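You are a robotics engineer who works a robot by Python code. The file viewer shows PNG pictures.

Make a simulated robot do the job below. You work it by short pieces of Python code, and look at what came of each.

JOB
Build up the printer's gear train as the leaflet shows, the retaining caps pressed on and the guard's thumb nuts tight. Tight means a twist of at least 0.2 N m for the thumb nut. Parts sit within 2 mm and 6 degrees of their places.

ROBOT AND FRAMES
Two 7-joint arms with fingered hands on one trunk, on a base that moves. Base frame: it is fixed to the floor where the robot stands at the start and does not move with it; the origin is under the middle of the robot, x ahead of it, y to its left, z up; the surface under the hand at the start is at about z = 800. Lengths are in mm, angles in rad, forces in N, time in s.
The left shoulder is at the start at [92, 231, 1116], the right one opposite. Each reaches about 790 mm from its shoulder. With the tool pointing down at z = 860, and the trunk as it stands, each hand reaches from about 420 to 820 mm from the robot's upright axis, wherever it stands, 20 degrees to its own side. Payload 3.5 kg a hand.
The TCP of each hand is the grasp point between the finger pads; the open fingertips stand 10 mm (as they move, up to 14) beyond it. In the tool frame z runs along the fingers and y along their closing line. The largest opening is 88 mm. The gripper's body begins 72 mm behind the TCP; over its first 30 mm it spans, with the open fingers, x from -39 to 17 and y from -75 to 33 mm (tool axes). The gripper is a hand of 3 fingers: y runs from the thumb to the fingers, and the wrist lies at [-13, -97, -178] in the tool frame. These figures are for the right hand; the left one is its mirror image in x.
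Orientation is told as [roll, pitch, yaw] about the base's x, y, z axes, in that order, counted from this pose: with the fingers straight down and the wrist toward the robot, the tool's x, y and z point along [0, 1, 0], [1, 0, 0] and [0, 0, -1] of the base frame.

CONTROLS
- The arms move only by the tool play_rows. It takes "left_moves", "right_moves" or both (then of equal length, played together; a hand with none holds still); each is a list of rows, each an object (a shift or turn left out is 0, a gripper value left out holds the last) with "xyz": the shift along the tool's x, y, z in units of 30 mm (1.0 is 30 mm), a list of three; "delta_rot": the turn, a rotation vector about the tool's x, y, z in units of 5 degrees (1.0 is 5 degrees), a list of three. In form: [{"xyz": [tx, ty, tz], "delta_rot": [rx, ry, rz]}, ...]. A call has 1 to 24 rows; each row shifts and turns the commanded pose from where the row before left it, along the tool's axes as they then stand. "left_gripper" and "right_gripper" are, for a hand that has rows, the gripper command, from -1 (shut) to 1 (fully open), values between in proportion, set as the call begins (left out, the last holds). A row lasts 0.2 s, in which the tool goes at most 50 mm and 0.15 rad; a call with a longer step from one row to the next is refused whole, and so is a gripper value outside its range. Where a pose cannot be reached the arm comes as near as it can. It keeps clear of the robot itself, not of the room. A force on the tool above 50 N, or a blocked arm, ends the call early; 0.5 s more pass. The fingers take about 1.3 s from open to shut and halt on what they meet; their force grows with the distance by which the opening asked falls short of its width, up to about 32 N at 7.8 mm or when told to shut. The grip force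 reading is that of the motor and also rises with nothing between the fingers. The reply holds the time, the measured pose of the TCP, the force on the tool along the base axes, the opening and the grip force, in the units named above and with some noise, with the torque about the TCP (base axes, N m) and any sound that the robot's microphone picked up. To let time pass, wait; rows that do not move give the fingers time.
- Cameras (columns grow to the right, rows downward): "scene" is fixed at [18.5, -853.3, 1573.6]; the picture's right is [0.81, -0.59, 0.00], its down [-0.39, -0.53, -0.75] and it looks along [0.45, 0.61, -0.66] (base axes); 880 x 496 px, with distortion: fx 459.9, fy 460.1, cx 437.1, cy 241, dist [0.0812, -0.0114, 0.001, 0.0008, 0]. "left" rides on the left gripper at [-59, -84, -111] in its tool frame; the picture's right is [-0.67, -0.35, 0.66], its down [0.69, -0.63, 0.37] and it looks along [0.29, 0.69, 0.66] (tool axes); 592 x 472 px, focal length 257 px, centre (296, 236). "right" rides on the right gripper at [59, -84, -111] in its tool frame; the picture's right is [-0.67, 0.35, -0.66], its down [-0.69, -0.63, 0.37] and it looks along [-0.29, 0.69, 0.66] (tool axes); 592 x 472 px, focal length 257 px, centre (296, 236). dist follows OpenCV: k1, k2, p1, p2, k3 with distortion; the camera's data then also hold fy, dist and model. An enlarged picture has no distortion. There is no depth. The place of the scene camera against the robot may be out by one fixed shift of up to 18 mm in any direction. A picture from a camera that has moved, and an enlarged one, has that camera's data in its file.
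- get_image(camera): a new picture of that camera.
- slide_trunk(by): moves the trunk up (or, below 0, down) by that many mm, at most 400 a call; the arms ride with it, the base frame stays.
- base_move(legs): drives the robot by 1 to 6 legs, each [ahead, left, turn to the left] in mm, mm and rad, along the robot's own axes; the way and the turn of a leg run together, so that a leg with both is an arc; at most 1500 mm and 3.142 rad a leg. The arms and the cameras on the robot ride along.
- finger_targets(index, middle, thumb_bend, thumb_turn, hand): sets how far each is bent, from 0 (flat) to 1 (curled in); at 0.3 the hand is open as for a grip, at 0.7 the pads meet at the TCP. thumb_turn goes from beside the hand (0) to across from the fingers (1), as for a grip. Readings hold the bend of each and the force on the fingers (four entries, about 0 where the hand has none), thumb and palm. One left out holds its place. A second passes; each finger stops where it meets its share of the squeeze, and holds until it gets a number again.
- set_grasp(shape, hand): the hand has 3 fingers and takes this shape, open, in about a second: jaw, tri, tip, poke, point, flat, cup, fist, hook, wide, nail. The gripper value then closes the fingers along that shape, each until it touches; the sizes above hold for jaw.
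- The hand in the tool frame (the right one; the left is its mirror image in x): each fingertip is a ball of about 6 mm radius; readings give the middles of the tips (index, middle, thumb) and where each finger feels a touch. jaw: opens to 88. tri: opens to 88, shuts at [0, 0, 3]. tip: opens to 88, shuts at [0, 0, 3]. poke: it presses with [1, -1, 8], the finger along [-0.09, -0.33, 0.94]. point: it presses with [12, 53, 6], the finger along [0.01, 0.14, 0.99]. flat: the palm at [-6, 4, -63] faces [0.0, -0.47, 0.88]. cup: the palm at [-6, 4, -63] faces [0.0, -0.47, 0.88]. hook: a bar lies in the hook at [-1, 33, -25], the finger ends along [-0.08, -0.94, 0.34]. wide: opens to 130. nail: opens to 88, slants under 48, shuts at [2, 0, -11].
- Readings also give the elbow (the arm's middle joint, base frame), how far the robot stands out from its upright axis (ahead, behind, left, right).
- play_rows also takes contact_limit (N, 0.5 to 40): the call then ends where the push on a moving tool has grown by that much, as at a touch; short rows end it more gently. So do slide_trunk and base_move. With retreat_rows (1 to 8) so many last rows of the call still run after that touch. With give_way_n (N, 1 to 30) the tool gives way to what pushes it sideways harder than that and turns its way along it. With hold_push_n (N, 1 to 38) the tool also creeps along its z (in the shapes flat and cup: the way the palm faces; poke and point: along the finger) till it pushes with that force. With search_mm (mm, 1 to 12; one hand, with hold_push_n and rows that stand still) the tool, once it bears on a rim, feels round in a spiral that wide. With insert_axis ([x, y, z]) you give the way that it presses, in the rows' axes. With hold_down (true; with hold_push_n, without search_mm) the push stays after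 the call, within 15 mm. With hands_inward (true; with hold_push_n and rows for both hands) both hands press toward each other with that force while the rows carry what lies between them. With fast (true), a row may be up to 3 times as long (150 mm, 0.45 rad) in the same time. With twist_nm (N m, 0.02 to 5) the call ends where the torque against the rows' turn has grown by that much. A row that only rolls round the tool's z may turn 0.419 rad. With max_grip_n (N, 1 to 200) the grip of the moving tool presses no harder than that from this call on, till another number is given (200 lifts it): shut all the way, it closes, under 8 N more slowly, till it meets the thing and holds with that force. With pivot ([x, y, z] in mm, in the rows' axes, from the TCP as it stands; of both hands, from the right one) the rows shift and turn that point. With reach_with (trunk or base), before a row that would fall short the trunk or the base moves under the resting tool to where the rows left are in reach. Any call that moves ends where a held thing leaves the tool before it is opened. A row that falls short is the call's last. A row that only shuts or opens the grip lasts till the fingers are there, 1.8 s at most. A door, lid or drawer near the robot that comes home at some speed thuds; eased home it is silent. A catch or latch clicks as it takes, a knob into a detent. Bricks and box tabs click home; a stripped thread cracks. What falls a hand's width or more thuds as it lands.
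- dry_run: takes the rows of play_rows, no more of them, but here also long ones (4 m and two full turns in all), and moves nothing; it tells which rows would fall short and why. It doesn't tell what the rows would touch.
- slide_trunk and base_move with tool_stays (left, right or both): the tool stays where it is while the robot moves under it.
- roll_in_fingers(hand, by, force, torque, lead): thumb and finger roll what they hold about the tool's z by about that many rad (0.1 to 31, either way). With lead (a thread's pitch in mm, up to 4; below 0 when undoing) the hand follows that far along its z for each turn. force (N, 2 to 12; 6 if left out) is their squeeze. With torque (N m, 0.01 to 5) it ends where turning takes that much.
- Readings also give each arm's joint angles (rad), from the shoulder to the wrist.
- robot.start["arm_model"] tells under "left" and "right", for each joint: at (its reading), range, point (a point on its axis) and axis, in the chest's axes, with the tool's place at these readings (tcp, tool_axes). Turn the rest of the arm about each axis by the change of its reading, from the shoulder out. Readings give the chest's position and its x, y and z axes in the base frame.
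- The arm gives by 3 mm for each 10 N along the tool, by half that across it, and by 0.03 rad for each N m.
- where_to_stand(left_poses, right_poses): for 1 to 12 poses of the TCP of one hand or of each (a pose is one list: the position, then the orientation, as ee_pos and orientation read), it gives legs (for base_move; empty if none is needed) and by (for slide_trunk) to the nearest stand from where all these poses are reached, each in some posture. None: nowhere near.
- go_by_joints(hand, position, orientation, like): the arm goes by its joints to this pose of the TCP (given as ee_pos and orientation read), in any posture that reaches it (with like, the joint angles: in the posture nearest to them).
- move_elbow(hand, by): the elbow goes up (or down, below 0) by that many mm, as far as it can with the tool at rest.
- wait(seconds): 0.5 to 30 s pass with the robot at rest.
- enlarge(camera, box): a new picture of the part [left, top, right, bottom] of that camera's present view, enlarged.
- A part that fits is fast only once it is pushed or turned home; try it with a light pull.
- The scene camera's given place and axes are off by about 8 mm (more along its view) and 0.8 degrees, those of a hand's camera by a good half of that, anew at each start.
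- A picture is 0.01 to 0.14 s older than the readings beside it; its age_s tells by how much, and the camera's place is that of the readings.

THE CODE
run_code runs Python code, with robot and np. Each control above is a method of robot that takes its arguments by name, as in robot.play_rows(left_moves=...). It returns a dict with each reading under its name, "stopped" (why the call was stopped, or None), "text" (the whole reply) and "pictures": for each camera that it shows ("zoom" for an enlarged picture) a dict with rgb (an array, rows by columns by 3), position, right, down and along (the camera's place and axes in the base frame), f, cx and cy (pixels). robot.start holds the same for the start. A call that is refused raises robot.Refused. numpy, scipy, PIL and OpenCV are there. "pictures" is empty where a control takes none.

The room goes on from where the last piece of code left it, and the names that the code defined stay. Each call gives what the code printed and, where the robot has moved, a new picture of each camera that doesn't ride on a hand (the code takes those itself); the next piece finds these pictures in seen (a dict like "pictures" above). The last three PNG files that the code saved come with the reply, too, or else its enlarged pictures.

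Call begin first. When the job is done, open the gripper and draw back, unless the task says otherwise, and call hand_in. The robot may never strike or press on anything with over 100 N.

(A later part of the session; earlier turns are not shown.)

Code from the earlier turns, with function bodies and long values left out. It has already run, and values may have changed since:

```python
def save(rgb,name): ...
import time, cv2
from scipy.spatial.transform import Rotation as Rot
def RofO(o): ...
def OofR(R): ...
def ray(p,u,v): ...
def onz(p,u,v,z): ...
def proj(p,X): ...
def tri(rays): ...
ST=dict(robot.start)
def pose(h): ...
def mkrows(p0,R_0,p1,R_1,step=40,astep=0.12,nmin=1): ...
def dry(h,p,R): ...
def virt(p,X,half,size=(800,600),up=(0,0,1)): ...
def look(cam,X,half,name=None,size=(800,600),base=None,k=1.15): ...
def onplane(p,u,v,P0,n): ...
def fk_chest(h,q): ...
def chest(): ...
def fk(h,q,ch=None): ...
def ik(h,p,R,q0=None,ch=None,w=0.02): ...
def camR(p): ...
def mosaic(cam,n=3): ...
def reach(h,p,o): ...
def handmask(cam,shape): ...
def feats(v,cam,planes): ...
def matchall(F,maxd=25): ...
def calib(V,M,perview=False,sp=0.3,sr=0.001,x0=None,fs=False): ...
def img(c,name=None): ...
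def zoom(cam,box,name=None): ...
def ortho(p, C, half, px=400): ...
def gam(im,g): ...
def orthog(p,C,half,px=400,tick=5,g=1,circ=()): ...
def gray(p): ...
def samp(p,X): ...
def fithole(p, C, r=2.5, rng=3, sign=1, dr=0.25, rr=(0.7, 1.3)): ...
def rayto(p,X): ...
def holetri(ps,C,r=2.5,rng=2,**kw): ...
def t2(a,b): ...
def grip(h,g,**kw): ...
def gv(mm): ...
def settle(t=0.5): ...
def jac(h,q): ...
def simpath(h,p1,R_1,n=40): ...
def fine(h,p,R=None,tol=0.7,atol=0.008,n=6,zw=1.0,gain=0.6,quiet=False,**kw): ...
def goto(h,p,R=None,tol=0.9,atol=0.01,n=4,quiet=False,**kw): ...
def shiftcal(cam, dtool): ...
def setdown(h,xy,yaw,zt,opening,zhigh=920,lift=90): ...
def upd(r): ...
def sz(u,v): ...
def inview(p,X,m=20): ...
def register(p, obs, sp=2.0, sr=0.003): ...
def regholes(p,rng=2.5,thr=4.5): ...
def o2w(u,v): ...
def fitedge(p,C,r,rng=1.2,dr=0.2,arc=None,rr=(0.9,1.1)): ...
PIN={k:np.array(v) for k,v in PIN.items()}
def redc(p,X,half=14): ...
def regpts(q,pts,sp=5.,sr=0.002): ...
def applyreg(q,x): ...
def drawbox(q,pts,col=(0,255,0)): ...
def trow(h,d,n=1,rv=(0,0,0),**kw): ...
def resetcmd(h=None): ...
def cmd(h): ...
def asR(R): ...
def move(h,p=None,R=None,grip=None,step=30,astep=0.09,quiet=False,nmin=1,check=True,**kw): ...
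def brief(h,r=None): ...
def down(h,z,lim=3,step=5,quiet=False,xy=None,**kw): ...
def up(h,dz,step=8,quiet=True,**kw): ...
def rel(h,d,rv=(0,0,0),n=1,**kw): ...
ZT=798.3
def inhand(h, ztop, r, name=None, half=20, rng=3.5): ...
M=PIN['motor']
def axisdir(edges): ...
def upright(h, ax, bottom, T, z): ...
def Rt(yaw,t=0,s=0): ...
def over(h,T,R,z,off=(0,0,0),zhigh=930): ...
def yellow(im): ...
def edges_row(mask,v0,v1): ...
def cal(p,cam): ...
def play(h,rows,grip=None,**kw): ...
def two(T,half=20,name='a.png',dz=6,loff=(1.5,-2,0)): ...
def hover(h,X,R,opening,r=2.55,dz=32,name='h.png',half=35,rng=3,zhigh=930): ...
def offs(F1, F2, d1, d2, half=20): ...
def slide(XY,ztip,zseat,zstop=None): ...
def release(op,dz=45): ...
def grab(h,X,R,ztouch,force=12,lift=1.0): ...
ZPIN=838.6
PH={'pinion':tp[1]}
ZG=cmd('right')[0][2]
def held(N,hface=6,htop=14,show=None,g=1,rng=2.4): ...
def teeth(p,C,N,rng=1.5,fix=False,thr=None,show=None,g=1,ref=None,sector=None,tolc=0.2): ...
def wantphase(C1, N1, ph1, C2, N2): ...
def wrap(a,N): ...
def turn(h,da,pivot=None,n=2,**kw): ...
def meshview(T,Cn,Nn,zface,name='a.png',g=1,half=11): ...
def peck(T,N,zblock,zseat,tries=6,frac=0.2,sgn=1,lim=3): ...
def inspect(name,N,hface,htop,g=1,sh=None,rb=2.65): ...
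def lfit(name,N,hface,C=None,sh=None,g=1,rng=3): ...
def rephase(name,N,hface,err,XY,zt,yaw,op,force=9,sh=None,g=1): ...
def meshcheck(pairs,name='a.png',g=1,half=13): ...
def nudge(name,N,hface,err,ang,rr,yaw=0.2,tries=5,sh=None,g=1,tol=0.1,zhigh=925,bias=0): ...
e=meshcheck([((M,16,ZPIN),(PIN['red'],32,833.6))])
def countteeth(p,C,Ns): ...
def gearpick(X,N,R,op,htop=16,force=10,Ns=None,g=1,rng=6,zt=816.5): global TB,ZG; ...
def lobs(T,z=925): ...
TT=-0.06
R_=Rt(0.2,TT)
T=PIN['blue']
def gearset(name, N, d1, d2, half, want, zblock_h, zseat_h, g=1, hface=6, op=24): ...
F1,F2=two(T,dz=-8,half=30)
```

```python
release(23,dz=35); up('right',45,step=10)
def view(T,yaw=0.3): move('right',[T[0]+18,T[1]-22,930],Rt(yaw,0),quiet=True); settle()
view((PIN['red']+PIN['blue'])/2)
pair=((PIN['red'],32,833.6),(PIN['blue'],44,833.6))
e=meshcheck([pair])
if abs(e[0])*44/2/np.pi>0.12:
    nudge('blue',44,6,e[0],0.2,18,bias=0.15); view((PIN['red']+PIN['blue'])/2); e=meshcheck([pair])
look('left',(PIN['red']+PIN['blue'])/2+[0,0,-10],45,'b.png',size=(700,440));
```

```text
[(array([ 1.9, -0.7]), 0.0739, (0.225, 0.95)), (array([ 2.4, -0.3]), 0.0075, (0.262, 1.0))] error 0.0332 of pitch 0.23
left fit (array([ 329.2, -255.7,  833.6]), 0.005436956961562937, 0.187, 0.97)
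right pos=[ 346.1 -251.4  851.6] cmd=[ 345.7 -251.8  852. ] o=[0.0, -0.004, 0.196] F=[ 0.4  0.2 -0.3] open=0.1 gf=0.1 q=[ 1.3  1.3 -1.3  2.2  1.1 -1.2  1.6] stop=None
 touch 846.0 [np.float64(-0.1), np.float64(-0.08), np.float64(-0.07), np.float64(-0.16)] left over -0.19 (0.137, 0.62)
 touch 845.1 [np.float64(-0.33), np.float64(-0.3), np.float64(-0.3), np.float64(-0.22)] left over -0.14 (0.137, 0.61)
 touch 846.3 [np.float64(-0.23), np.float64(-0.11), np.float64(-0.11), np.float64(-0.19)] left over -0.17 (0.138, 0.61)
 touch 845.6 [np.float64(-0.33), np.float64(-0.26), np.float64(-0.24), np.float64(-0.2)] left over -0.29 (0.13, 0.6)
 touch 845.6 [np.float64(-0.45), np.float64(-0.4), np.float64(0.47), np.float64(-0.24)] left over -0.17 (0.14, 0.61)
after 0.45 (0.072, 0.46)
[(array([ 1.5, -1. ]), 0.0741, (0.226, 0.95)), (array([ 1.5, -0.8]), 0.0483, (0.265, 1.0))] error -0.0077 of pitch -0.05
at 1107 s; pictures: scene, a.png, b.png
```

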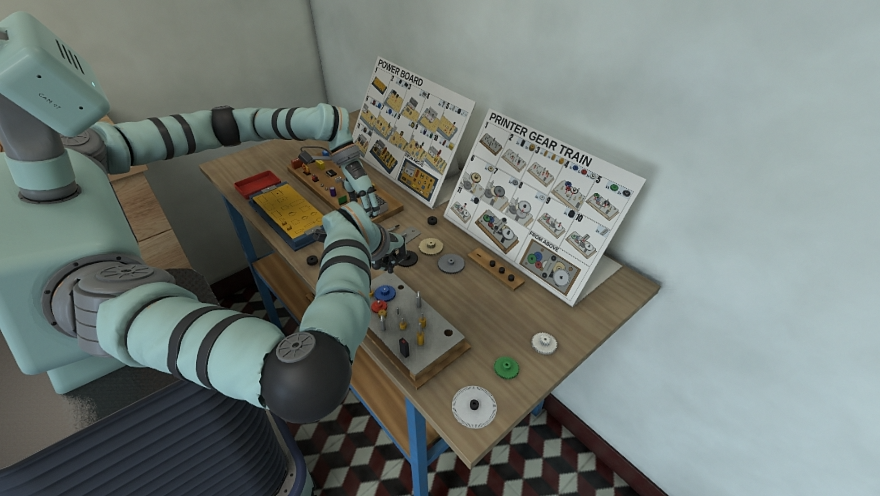

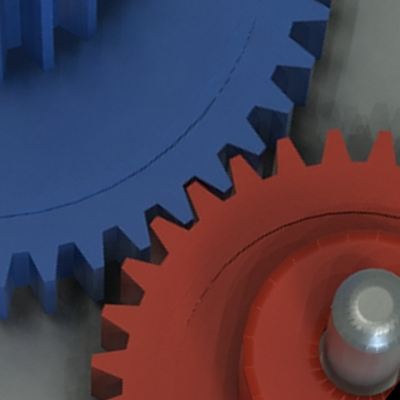

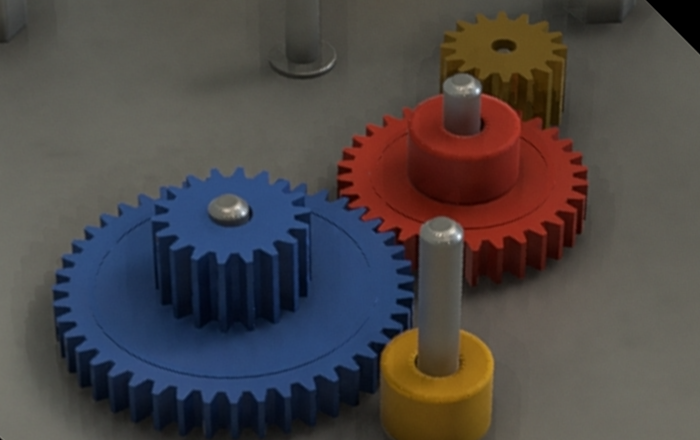

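```python
PH['blue']=0.0483
upd(robot.set_grasp(shape='tri',hand='right'))
R_=Rt(-0.15,TT)
gearpick([525,-538],48,R_,26,Ns=[18,20,22])
T=PIN['white']; up('right',100,step=15)
move('right',[400,-400,940],Rt(0.1,TT),quiet=True)
R_=Rt(0.62,TT)
over('right',T,R_,ZG-ZT+T[2]+12)
lobs(T); print(ST['right_elbow'])
F1,F2=two(T,dz=0,half=32)
```

```text
hover [ 520.8  -546.44  846.03] (array([ 526.45, -536.65,  814.3 ]), np.float64(2.79875), np.float32(8.5758705))
big (array([ 525.75, -536.15,  804.3 ]), 0.0163263366509468, 0.242, 0.9)
small [(0.148, 18), (0.117, 20), (0.103, 22)]
touch 817.1145357323985 [None, None, [2.8, -22.5, 10.5]]
right pos=[ 526.3 -535.6  816.8] cmd=[ 526.4 -536.6  817.1] o=[0.002, -0.059, -0.149] F=[0.7 0.  0.3] open=9.2 gf=8.1 q=[ 1.2  1.2 -1.2  0.9  1.6 -0.7  0.5] stop=None
[[6.9, 9.7, 3.5], [-7.0, 10.5, 4.0], [0.0, -10.6, 2.8]] [[4.7, 7.3, 2.5], [-4.2, 8.2, 3.5], [-0.1, -7.2, 3.1]]
right pos=[ 321.8 -313.8  878. ] cmd=[ 321.3 -314.3  877.2] o=[0.003, -0.06, 0.62] F=[-0.5 -1.1 -0.1] open=8.8 gf=10.2 q=[ 1.2  1.6 -1.2  2.2  1.5 -0.7  0.6] stop=None
[34.2, -570.1, 1136.7]
at 1139 s; pictures: scene, h.png, a.png
```

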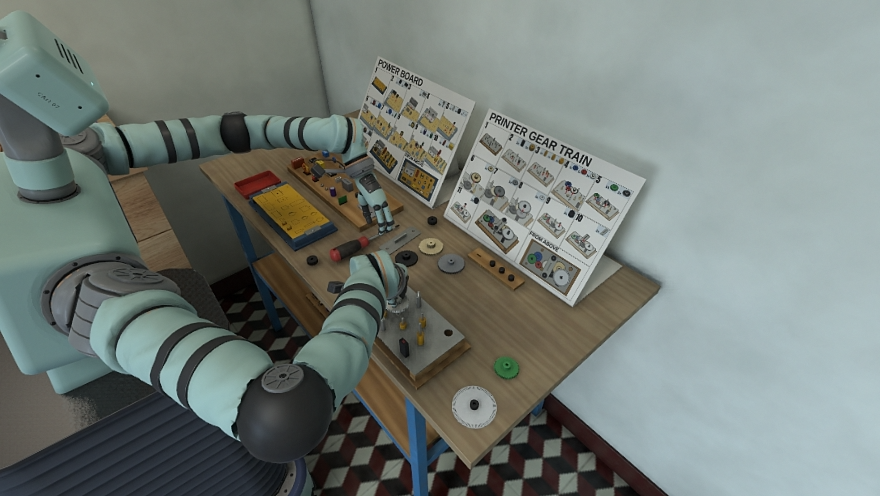

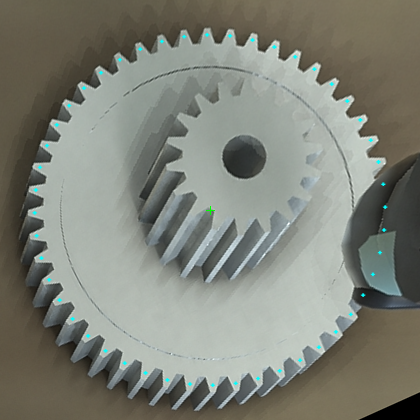

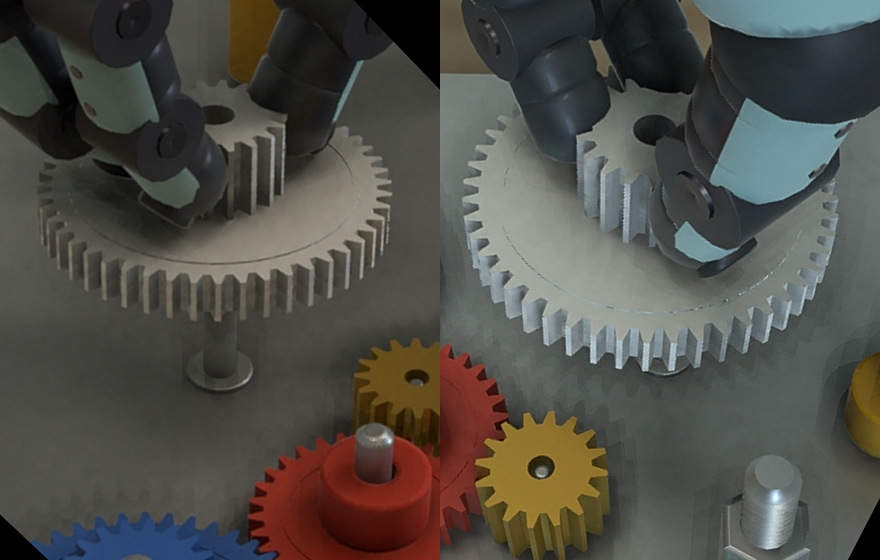

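```python
ok=gearset('white',48,-4.5,-14,32,wantphase(M,16,-0.0055,T,48),838.6,827.6)
if ok:
    release(23,dz=35); up('right',45,step=10)
    view((M+T)/2); pair=((M,16,ZPIN),(PIN['white'],48,833.6)); e=meshcheck([pair],'b.png')
F1,F2=two(T,dz=-8,half=32)
```

```text
offset [0.56 2.09]
held: centre-tcp [  1.     0.7  -12.81] phase 0.0383 (0.196, 0.49)
phase turn -0.06
right pos=[ 320.3 -317.5  860.3] cmd=[ 320.7 -316.3  860. ] o=[0.0, -0.065, 0.564] F=[ 0.3  0.4 -0.1] open=9.5 gf=7.0 q=[ 1.1  1.6 -1.2  2.2  1.3 -0.7  0.7] stop=None
right pos=[ 319.7 -314.   852.1] cmd=[ 320.7 -316.3  851.4] o=[-0.001, -0.063, 0.564] F=[-0.6 -1.   0.3] open=8.9 gf=6.9 q=[ 1.1  1.6 -1.2  2.2  1.3 -0.7  0.7] stop=None
right pos=[ 321.4 -314.9  848.3] cmd=[ 320.7 -316.3  848.3] o=[-0.001, -0.063, 0.564] F=[-0.8 -0.2  0.3] open=9.3 gf=10.3 q=[ 1.1  1.6 -1.2  2.2  1.3 -0.7  0.7] stop=stopped in row 10 (right hand): the force on the tool changed by as much as
seat error 1.9
[(array([ 0.7, -0.4]), -0.0056, (0.263, 1.0)), (array([1.1, 0.1]), 0.0578, (0.261, 0.97))] error 0.0514 of pitch 0.39
at 1155 s; pictures: scene, b.png, a.png
```

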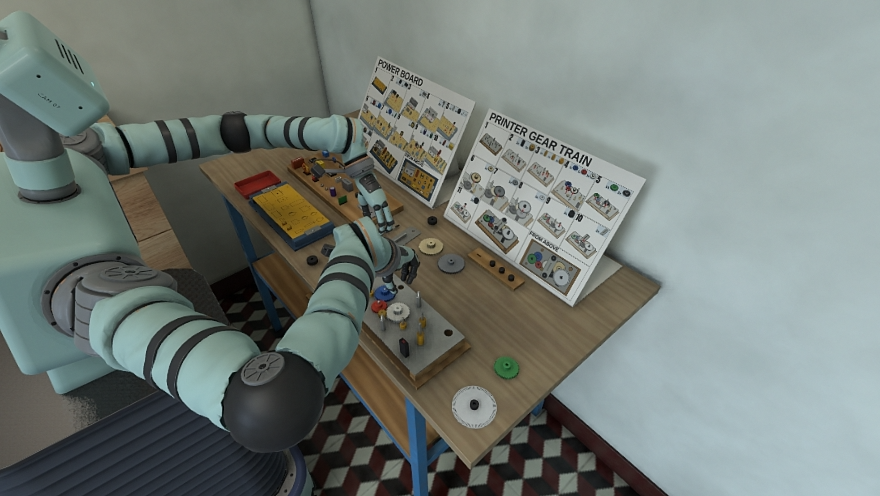

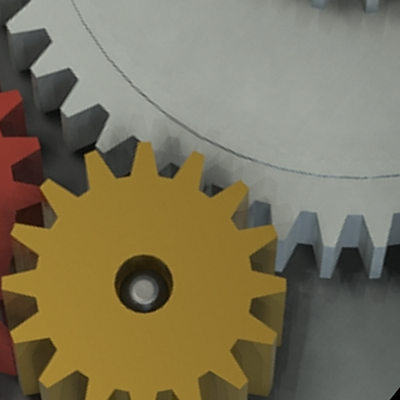

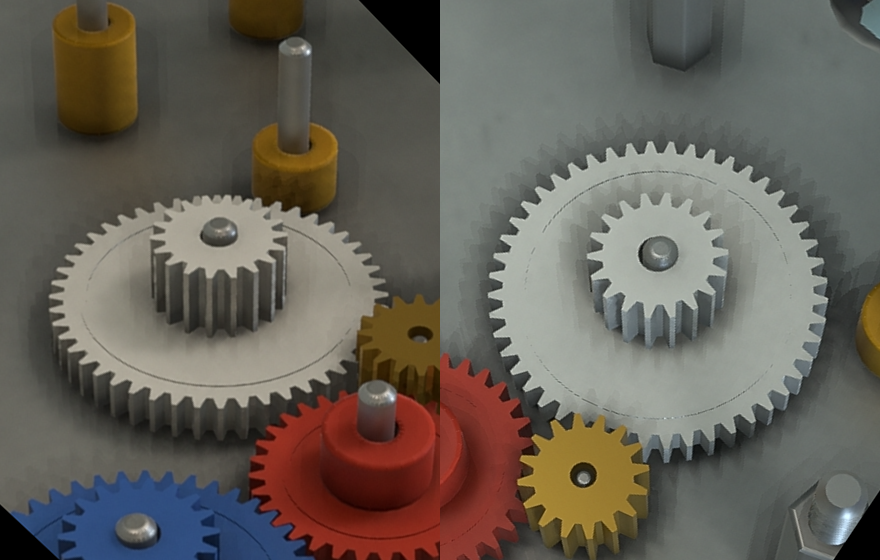

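```python
def nudge(name,N,zface,want,ang,rr,yaw=0.2,tries=8,g=1,tol=0.1,zhigh=925):
    T=PIN[name]; P_=2*np.pi/N
    if ST['right_shape']!='poke': upd(robot.set_grasp(shape='poke',hand='right'))
    R=Rt(yaw,0); C=T[:2]+rr*np.array([np.cos(ang),np.sin(ang)]); tan=np.array([-np.sin(ang),np.cos(ang),0]); zt=zface+2.5+10
    r=over('right',C,R,zt+7,(2.3,1.5,0),zhigh=zhigh); assert not r['stopped']; XY=cmd('right')[0][:2]
    X=np.array([T[0]+1,T[1]-0.3,zface]); rg=2.4; log=[]; gain=1.0
    for i in range(tries+1):
        q=look('right',X,N/2+7); t=teeth(q['raw'],X,N,rng=rg); e=wrap(want-t[1],N); log.append((round(e/P_,2),t[2],t[3]))
        if t[2]>0.12: X=t[0]; rg=1.2
        if abs(e)/P_<tol or i==tries: break
        if i: gain=float(np.clip(gain*(1.4 if e*eprev>0 else 0.7),0.6,3))
        eprev=e
        r=down('right',zt-6,lim=2,step=1,quiet=True,xy=XY); assert r['stopped'],'no touch'
        rel('right',(0,0,-0.6)); rel('right',tan*e*rr*gain,n=2); up('right',5,step=1.5); move('right',[*XY,zt+7],quiet=True); settle()
    print(log); up('right',zhigh-cmd('right')[0][2],step=10)
nudge('white',48,833.6,wantphase(M,16,-0.0055,T,48),0.75,19.5,yaw=0.3)
view((M+T)/2); e=meshcheck([pair],'b.png')
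```

```text
right pos=[ 336.3 -304.1  852.1] cmd=[ 334.9 -303.7  852.9] o=[0.0, -0.007, 0.298] F=[-0.1 -0.3 -0.5] open=0.2 gf=0.1 q=[ 1.2  1.5 -1.2  2.2  1.2 -1.   1.2] stop=None
[(np.float64(0.38), 0.206, 0.55), (np.float64(-0.04), 0.241, 0.57)]
[(array([ 1. , -0.4]), -0.0064, (0.262, 1.0)), (array([ 0.9, -0.7]), -0.0162, (0.26, 0.98))] error -0.0053 of pitch -0.04
at 1172 s; pictures: scene, b.png
```

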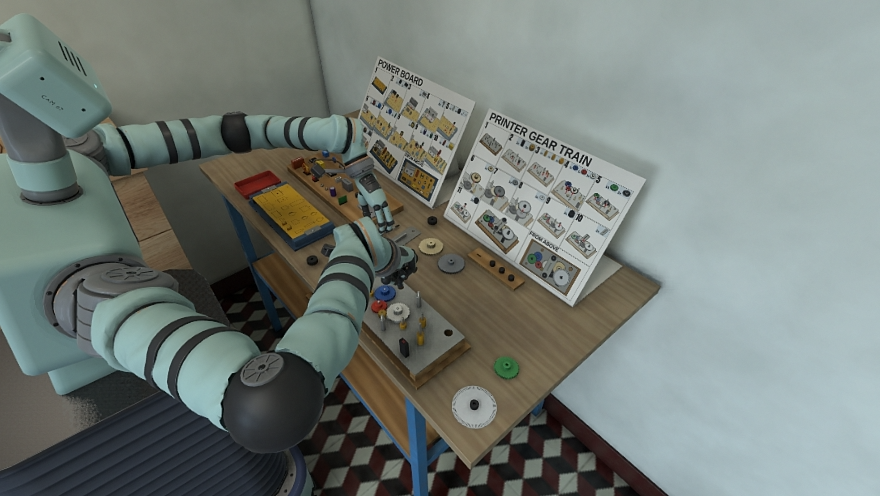

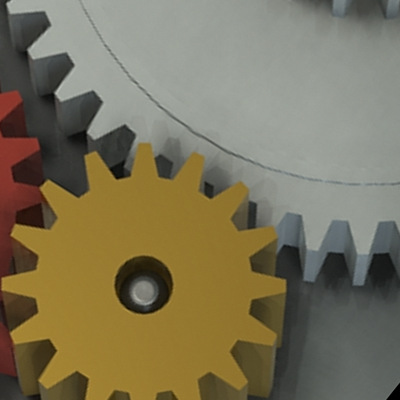

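```python
def smallphase(name,N,ztop,g=1,sh=None):
    T=PIN[name]; X=np.array([T[0]+1,T[1]-0.3,ztop]); q=look('right',X,N/2+7); t=teeth(q['raw'],X,N,rng=2.4,show=sh,g=g,thr=7); print(name,(t[0][:2]-T[:2]).round(1),t[1:]); return t[1]
sh=[]
PH['white_s']=smallphase('white',18,844.6,sh=sh)
view(PIN['blue']); PH['blue_s']=smallphase('blue',18,844.6,sh=sh)
save(cv2.resize(np.hstack(sh),None,fx=0.7,fy=0.7),'b.png')
move('left',[370,-60,965],[0,0,-1.45],quiet=True)
R_=Rt(-0.25,TT)
gearpick([427,-535],46,R_,22,htop=14)
T=PIN['green']; up('right',100,step=15)
R_=Rt(0.3,TT)
over('right',T,R_,ZG-ZT+T[2]+8,zhigh=935)
lobs(T); print(ST['right_elbow'])
F1,F2=two(T,dz=-2,half=32)
```

```text
white [ 1.  -0.6] (0.1431020663601639, 0.24, 1.0)
blue [ 0.5 -1.8] (0.10172330082575581, 0.264, 1.0)
hover [ 421.78 -542.99  844.4 ] (array([ 426.85, -530.95,  812.3 ]), np.float64(2.7493749999999997), np.float32(6.4459844))
big (array([ 426.75, -530.95,  804.3 ]), -0.008332116800738226, 0.236, 0.96)
touch 817.5009562188009 [None, None, [2.7, -20.1, 9.8]]
right pos=[ 427.2 -530.5  817.6] cmd=[ 426.9 -530.9  817.5] o=[0.006, -0.06, -0.251] F=[ 0.  -0.4  0.9] open=8.3 gf=10.0 q=[ 1.1  1.5 -1.3  1.6  1.2 -0.7  1.1] stop=None
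[[7.1, 6.9, 3.3], [-7.4, 9.9, 3.5], [-0.5, -9.9, 2.3]] [[4.5, 4.5, 3.7], [-4.3, 7.2, 3.9], [0.2, -5.3, 2.8]]
right pos=[ 301.9 -232.9  883.4] cmd=[ 302.6 -233.7  883.9] o=[0.002, -0.062, 0.299] F=[ 0.7 -0.5 -0.5] open=5.3 gf=9.3 q=[ 1.3  1.4 -1.2  2.4  1.1 -1.3  1.6] stop=None
[95.3, -543.9, 1108.8]
at 1202 s; pictures: scene, b.png, h.png, a.png
```

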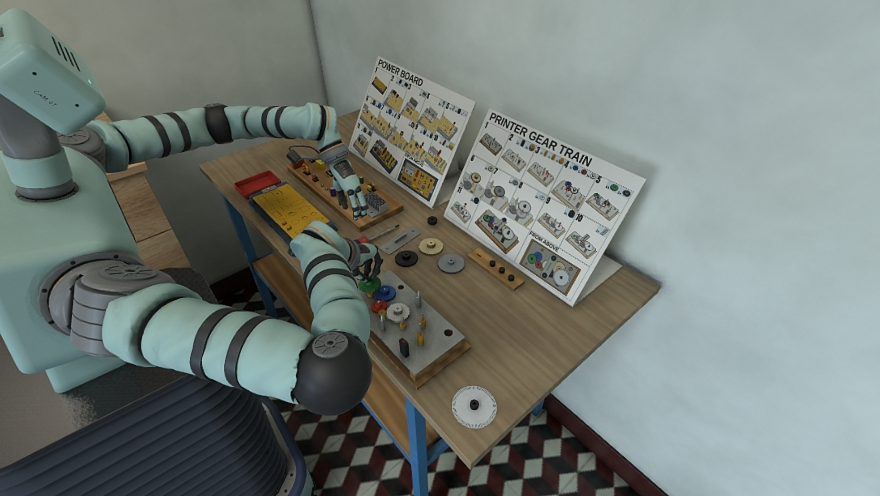

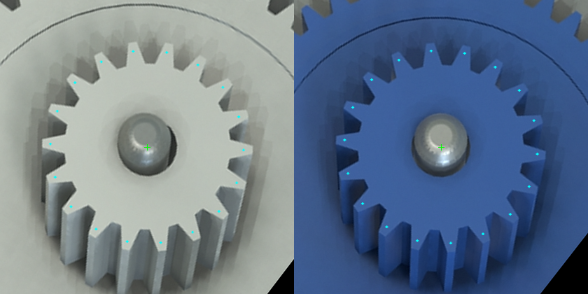

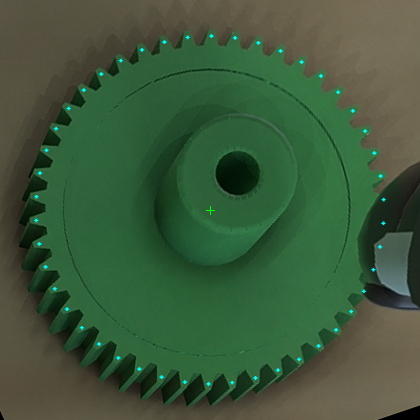

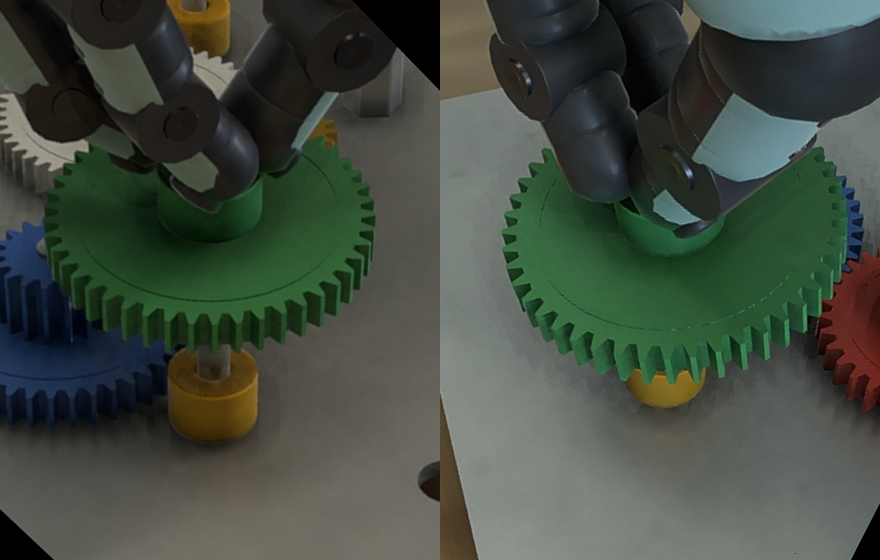

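```python
print(ST['right_fingertips'],ST.get('right_touch'))
p0,R0_=cmd('right'); move('right',p0,Rot.from_rotvec([0.09,0,0]).as_matrix()@R0_,astep=0.02); settle()
F1,F2=two(T,dz=-2,half=32)
```

```text
[[6.3, 2.1, 0.7], [-7.0, 9.2, 2.8], [0.2, -4.8, 0.8]] [None, [-3.8, 7.9, 8.7], [-2.6, -5.2, 6.2]]
right pos=[ 304.  -234.8  883.1] cmd=[ 302.6 -233.7  883.9] o=[0.083, -0.091, 0.292] F=[ 0.1 -0.1 -0.6] open=6.2 gf=10.7 q=[ 1.2  1.4 -1.2  2.4  1.1 -1.1  1.6] stop=None
at 1205 s; pictures: scene, a.png
```

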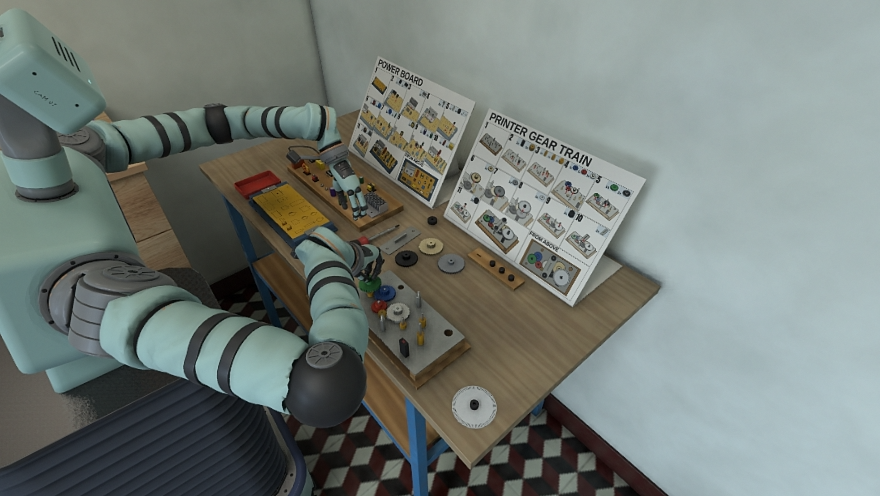

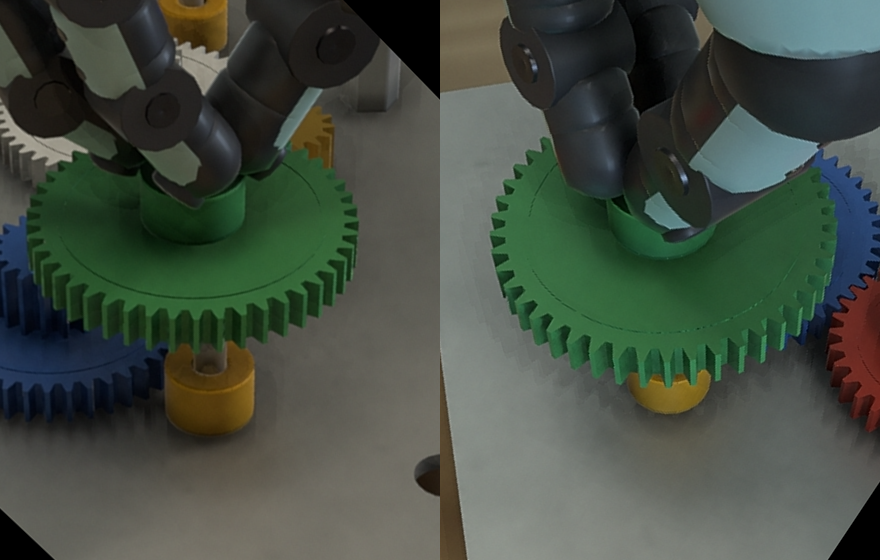

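```python
o=offs(F1,F2,-17,-6,32); XY=cmd('right')[0][:2]-o
move('right',[*XY,883],step=1,quiet=True)
r=down('right',868,lim=3,step=0.8,xy=XY); print(ST['right_fingertips'],ST.get('right_touch'))
F1,F2=two(T,dz=-4,half=32)
```

```text
offset [2.46 0.5 ]
right pos=[ 301.7 -234.9  874.7] cmd=[ 300.2 -234.2  874.7] o=[0.082, -0.091, 0.291] F=[ 3.5 -0.1  0.1] open=6.2 gf=10.0 q=[ 1.2  1.4 -1.2  2.4  1.  -1.1  1.6] stop=stopped in row 12 (right hand): the force on the tool changed by as much as
[[7.5, 3.5, 1.5], [-6.9, 8.3, 2.3], [0.3, -1.7, 0.6]] [None, [-3.8, 6.2, 8.7], None]
at 1210 s; pictures: scene, a.png
```

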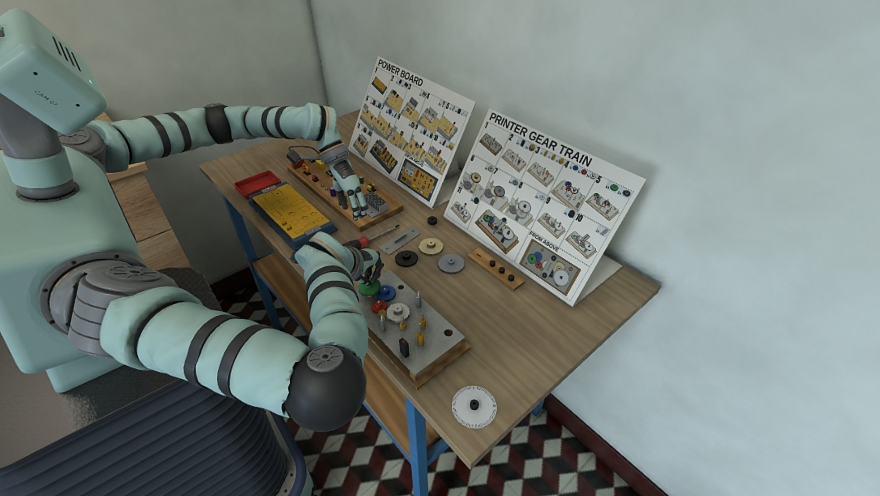

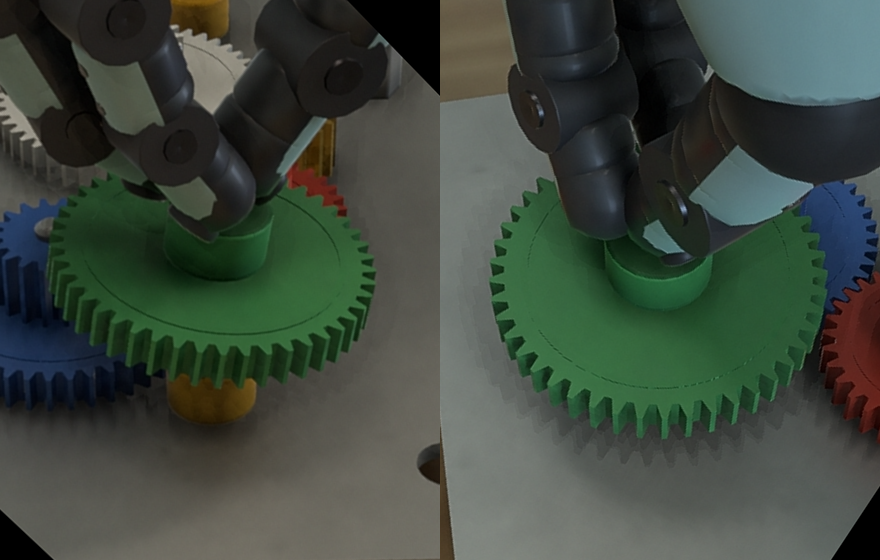

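```python
grip('right',gv(24)); settle(1.0); brief('right')
F1,F2=two(T,dz=-8,half=32)
```

```text
right pos=[ 301.9 -235.   875.1] cmd=[ 300.2 -234.2  874.7] o=[0.081, -0.089, 0.292] F=[ 0.2 -0.6  0.6] open=23.5 gf=0.0 q=[ 1.2  1.4 -1.2  2.4  1.  -1.1  1.6] stop=None
at 1215 s; pictures: scene, a.png
```

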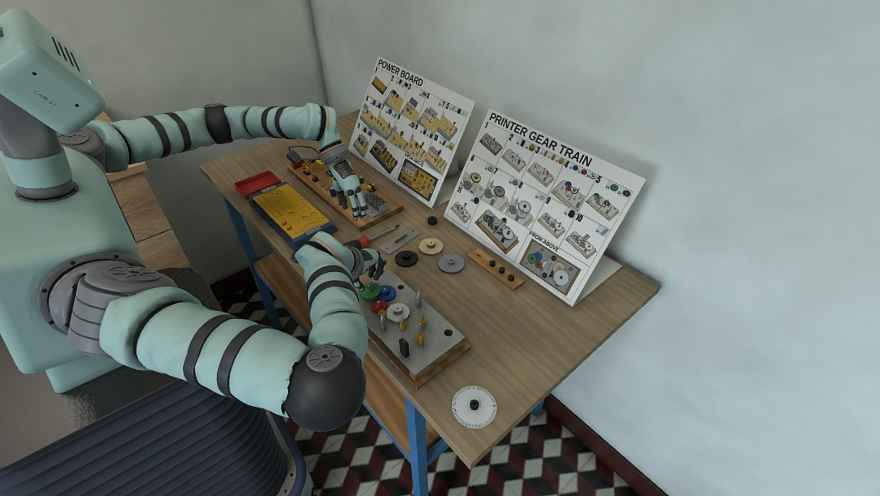

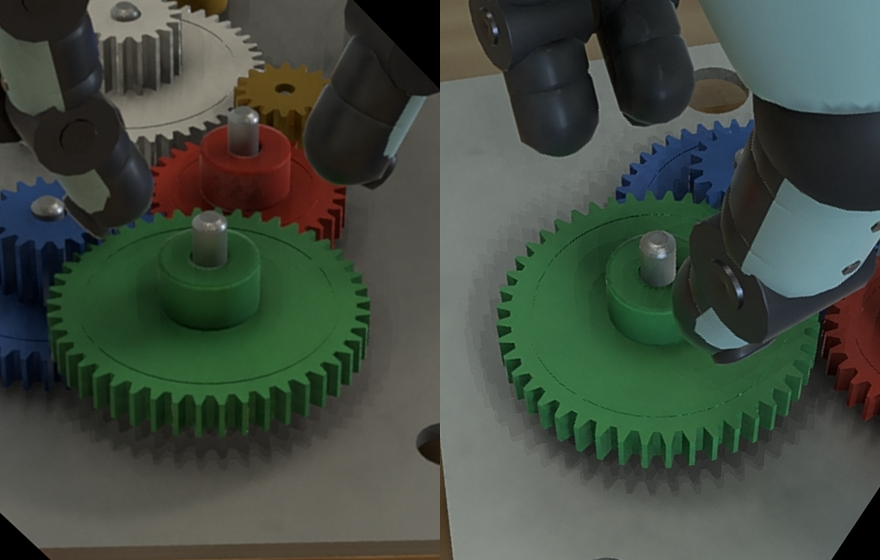

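```python
up('right',50,step=8)
nudge('green',46,841.6,wantphase(PIN['blue'],18,PH['blue_s'],PIN['green'],46),0.95,18,yaw=0.4)
view((PIN['blue']+PIN['green'])/2); e=meshcheck([((PIN['blue'],18,844.6),(PIN['green'],46,841.6))],'b.png')
move('left',[350,90,1000],[0,0,-1.0],quiet=True)
TT=-0.03; R_=Rt(0.3,TT)
gearpick([440,-165],54,R_,26,htop=17,Ns=[16,18,20],g=0.6)
T=PIN['black']; up('right',100,step=15)
R_=Rt(0.4,TT)
over('right',T,R_,ZG-ZT+T[2]+12)
lobs(T); print(ST['right_elbow'],ST.get('right_touch'))
F1,F2=two(T,dz=-2,half=34); save(gam(np.hstack([F1['rgb'],F2['rgb']]),0.7),'a.png')
```

```text
right pos=[ 312.5 -223.   860.9] cmd=[ 312.7 -222.   861.1] o=[0.003, -0.001, 0.399] F=[ 0.  -0.3 -0.6] open=0.2 gf=0.0 q=[ 1.3  1.3 -1.2  2.3  1.2 -1.2  1.4] stop=None
[(np.float64(0.45), 0.222, 0.68), (np.float64(0.28), 0.209, 0.69), (np.float64(0.47), 0.207, 0.7), (np.float64(-0.32), 0.21, 0.68), (np.float64(0.42), 0.241, 0.69), (np.float64(-0.41), 0.242, 0.69), (np.float64(0.14), 0.186, 0.67), (np.float64(0.07), 0.175, 0.66)]
[(array([ 1.1, -0.3]), 0.1023, (0.282, 1.0)), (array([ 1.3, -0.4]), -0.033, (0.256, 1.0))] error 0.0069 of pitch 0.05
hover [ 439.67 -174.49  847.12] (array([ 445.2 , -162.85,  815.3 ]), np.float64(2.7493749999999997), np.float32(4.995852))
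big (array([ 445.1 , -162.95,  804.3 ]), -0.00588233014341462, 0.262, 0.65)
small [(0.231, 18), (0.203, 20), (0.125, 16)]
touch 816.7021103751663 None
right pos=[ 445.  -163.   816.7] cmd=[ 445.1 -162.9  816.7] o=[-0.003, -0.026, 0.301] F=[ 0.8  0.7 -0.1] open=7.0 gf=6.4 q=[ 1.3  0.9 -1.2  1.7  1.1 -1.2  1.3] stop=None
[[8.3, 7.3, 3.5], [-8.3, 10.3, 3.7], [-0.2, -11.6, 3.5]] [[5.0, 5.7, 4.3], [-4.7, 7.0, 2.7], [0.7, -8.6, 3.4]]
right pos=[ 310.2 -348.8  885.3] cmd=[ 311.1 -349.2  885.9] o=[0.002, -0.028, 0.394] F=[0.1 0.6 0. ] open=7.7 gf=6.8 q=[ 1.   1.7 -1.1  2.2  1.4 -0.8  0.9] stop=None
[11.1, -577.4, 1150.4] [[4.4, 5.2, 4.3], [-4.9, 6.7, 4.4], [1.7, -8.9, 2.6]]
at 1301 s; pictures: scene, b.png, h.png, a.png
```

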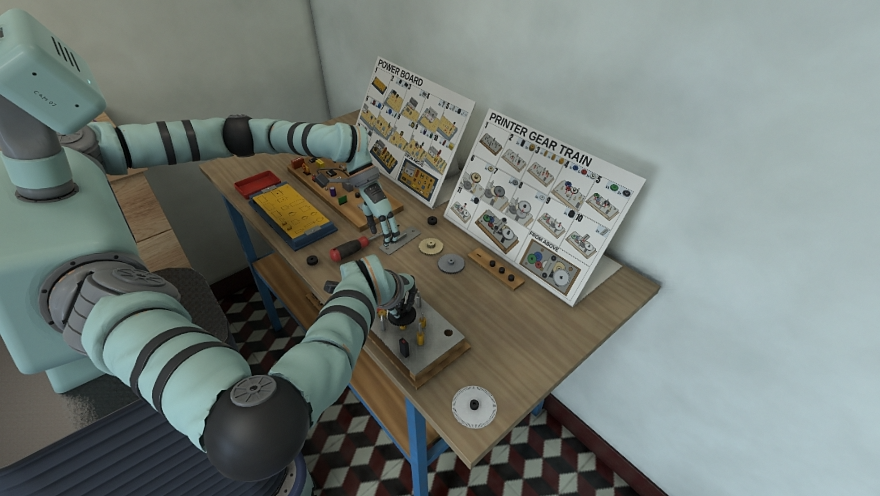

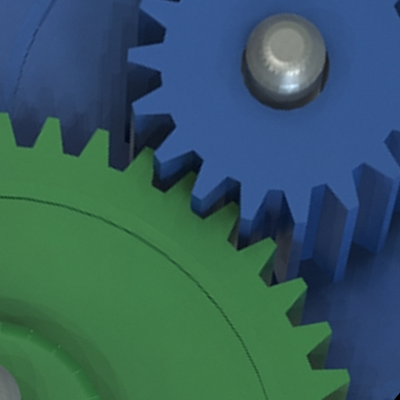

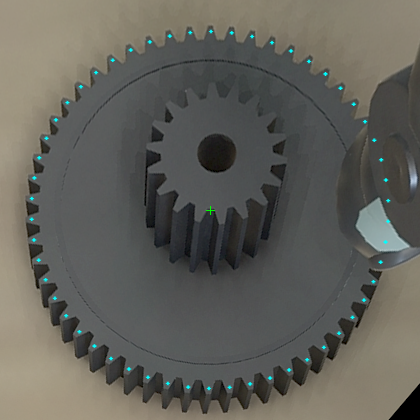

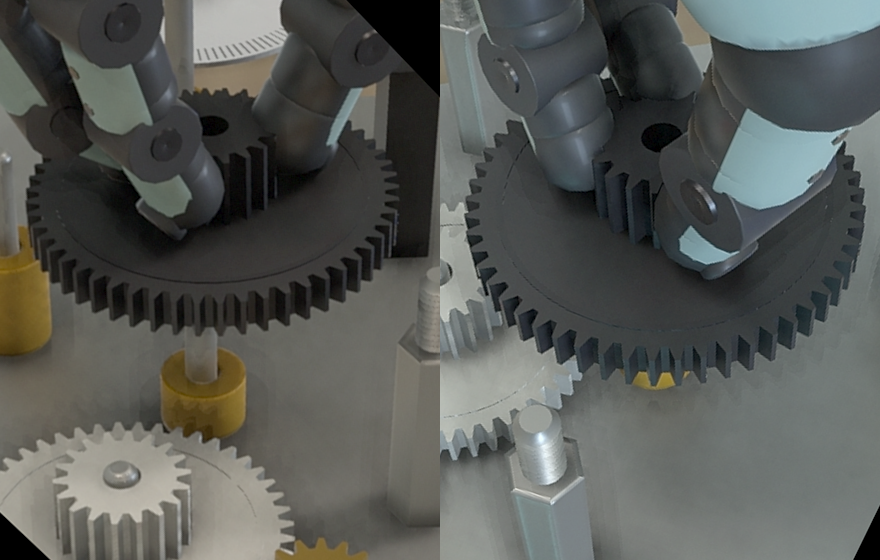

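```python
import inspect
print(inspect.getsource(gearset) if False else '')
print(brief('right') if False else '')
ok=gearset('black',54,11,8,34,wantphase(PIN['white'],18,PH['white_s'],T,54),844.6,835.6,g=0.6)
print(ok)
```

```text
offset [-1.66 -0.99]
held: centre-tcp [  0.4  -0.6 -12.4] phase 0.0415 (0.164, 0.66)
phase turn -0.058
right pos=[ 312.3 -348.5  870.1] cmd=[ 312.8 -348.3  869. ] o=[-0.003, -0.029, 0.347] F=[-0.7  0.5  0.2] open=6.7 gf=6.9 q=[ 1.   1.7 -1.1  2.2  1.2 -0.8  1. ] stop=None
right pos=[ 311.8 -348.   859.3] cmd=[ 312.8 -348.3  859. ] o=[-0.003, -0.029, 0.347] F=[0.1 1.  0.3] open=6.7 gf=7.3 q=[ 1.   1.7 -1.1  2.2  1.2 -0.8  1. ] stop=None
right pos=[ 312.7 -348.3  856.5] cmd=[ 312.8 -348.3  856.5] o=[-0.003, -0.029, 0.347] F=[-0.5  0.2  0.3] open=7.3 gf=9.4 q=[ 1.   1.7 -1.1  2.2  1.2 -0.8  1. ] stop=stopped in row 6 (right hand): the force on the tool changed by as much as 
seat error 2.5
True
at 1308 s; pictures: scene, 2153_zoom.png
```

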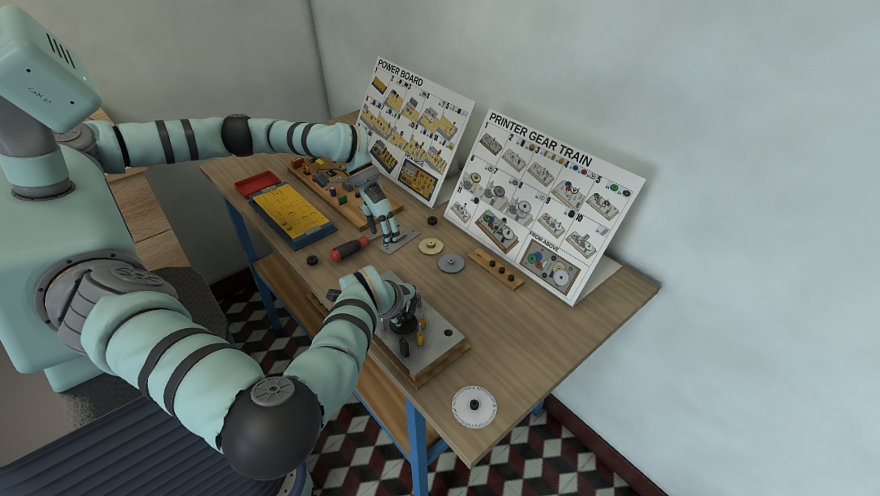

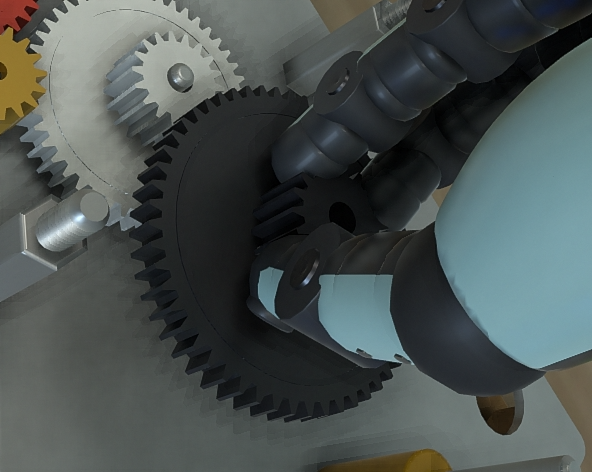

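```python
F1,F2=two(np.array([T[0],T[1],845.]),34,'a',0) if False else (None,None)
p1=look('left',np.array([T[0],T[1],845.]),40,'a',700)
p2=look('right',np.array([T[0],T[1],850.]),22,'b',700)
print(robot.wait(seconds=0.5)['text'])
```

```text
Traceback (most recent call last):
  File "code137", line 2, in <module>
    p1=look('left',np.array([T[0],T[1],845.]),40,'a',700)
  File "code14", line 21, in look
    q=virt(z,X,half,size); q['raw']=z
  File "code14", line 5, in virt
    f=size[0]/2/half*D
      ~~~~^^^
TypeError: 'int' object is not subscriptable
at 1308 s; pictures: 2160_zoom.png
```

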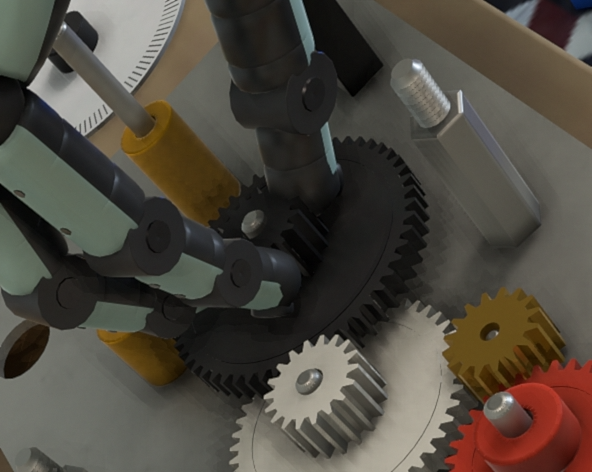

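```python
release(23,dz=35)
print(brief('right'))
up('right',20)
want=wantphase(PIN['white'],18,PH['white_s'],T,54)
print(want)
meshcheck([((PIN['white'],18,843.6),(PIN['black'],54,841.6))],'a')
```

```text
right pos=[ 312.4 -348.7  891.7] cmd=[ 312.8 -348.3  891.5] o=[-0.004, -0.033, 0.347] F=[ 0.9  0.7 -0.3] open=21.9 gf=0.0 q=[ 1.1  1.7 -1.1  2.2  1.3 -0.8  1. ] stop=None
None
0.6820714476415697
[(array([ 3.8, -0.8]), 0.1422, (0.287, 1.0)), (array([ 2.5, -0.7]), 0.0419, (0.097, 0.77))] error -0.0576 of pitch -0.5
Traceback (most recent call last):
  File "code138", line 6, in <module>
    meshcheck([((PIN['white'],18,843.6),(PIN['black'],54,841.6))],'a')
    ~~~~~~~~~^^^^^^^^^^^^^^^^^^^^^^^^^^^^^^^^^^^^^^^^^^^^^^^^^^^^^^^^^
  File "code122", line 12, in meshcheck
    save(np.hstack(ims),name); return out
    ~~~~^^^^^^^^^^^^^^^^^^^^^
  File "code1", line 4, in save
    def save(rgb,name): Image.fromarray(np.asarray(rgb).astype(np.uint8)).save(name)
                        ~~~~~~~~~~~~~~~~~~~~~~~~~~~~~~~~~~~~~~~~~~~~~~~~~~~~~~^^^^^^
ValueError: unknown file extension:
at 1313 s; pictures: scene, 2166_zoom.png, 2168_zoom.png, 2170_zoom.png
```

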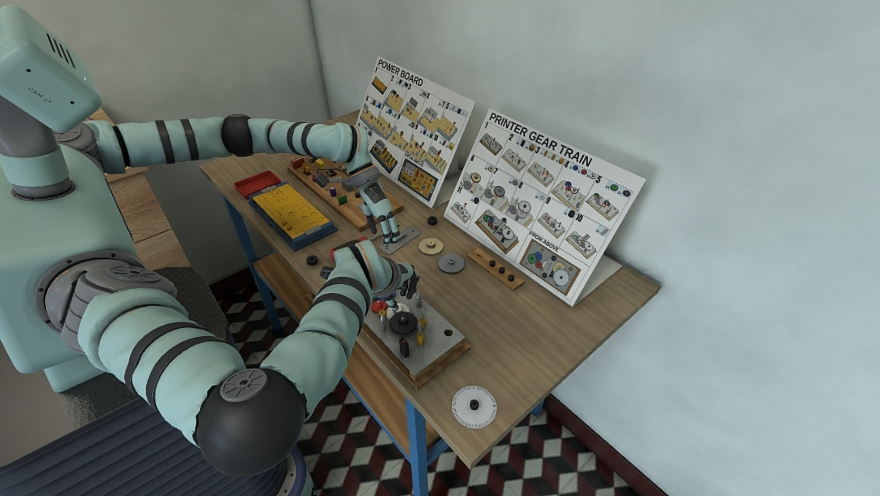

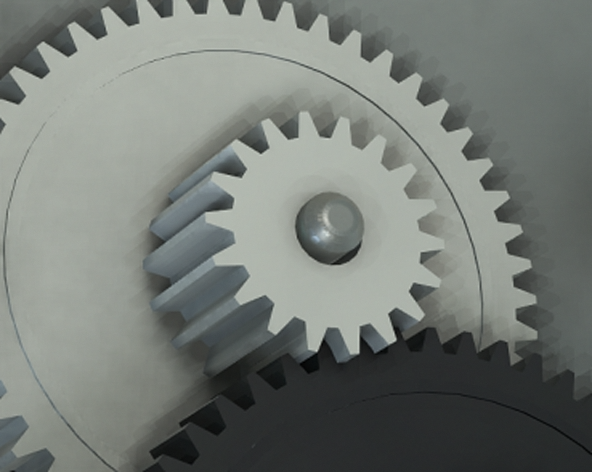

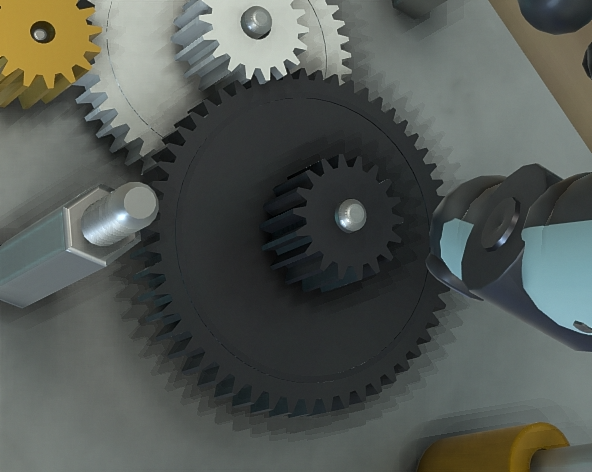

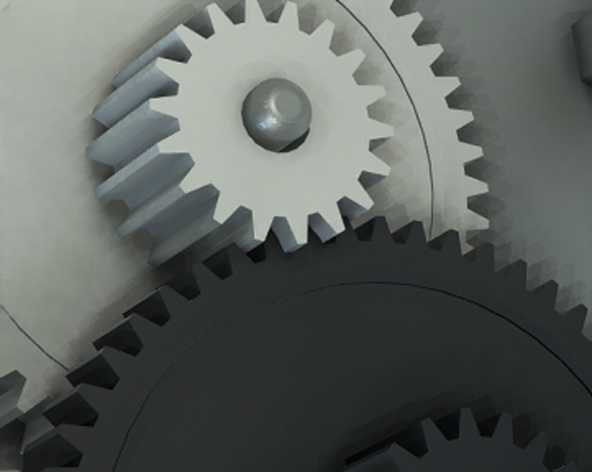

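```python
meshcheck([((PIN['white'],18,843.6),(PIN['black'],54,841.6))],'a.png')
```

```text
[(array([ 3.8, -0.8]), 0.1421, (0.286, 1.0)), (array([ 2.5, -0.7]), 0.0416, (0.098, 0.77))] error -0.0573 of pitch -0.49
at 1313 s; pictures: a.png
```

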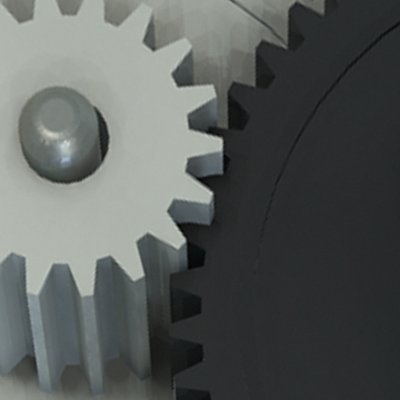

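```python
import inspect
nudge('black',54,841.6,want,0.1,20,yaw=0.2,g=0.6)
view(PIN['black'])
meshcheck([((PIN['white'],18,843.6),(PIN['black'],54,841.6))],'a.png',g=0.6)
```

```text
right pos=[ 329.4 -349.2  860.2] cmd=[ 330.  -349.7  860.9] o=[-0.001, -0.004, 0.202] F=[-0.1 -0.3 -0.1] open=0.0 gf=0.0 q=[ 1.   1.6 -1.1  2.2  1.2 -1.   1.2] stop=None
[(np.float64(-0.03), 0.162, 0.85)]
[(array([1.2, 0. ]), 0.1458, (0.284, 1.0)), (array([ 1.7, -0.1]), -0.0095, (0.25, 1.0))] error -0.0074 of pitch -0.06
at 1324 s; pictures: scene, a.png
```

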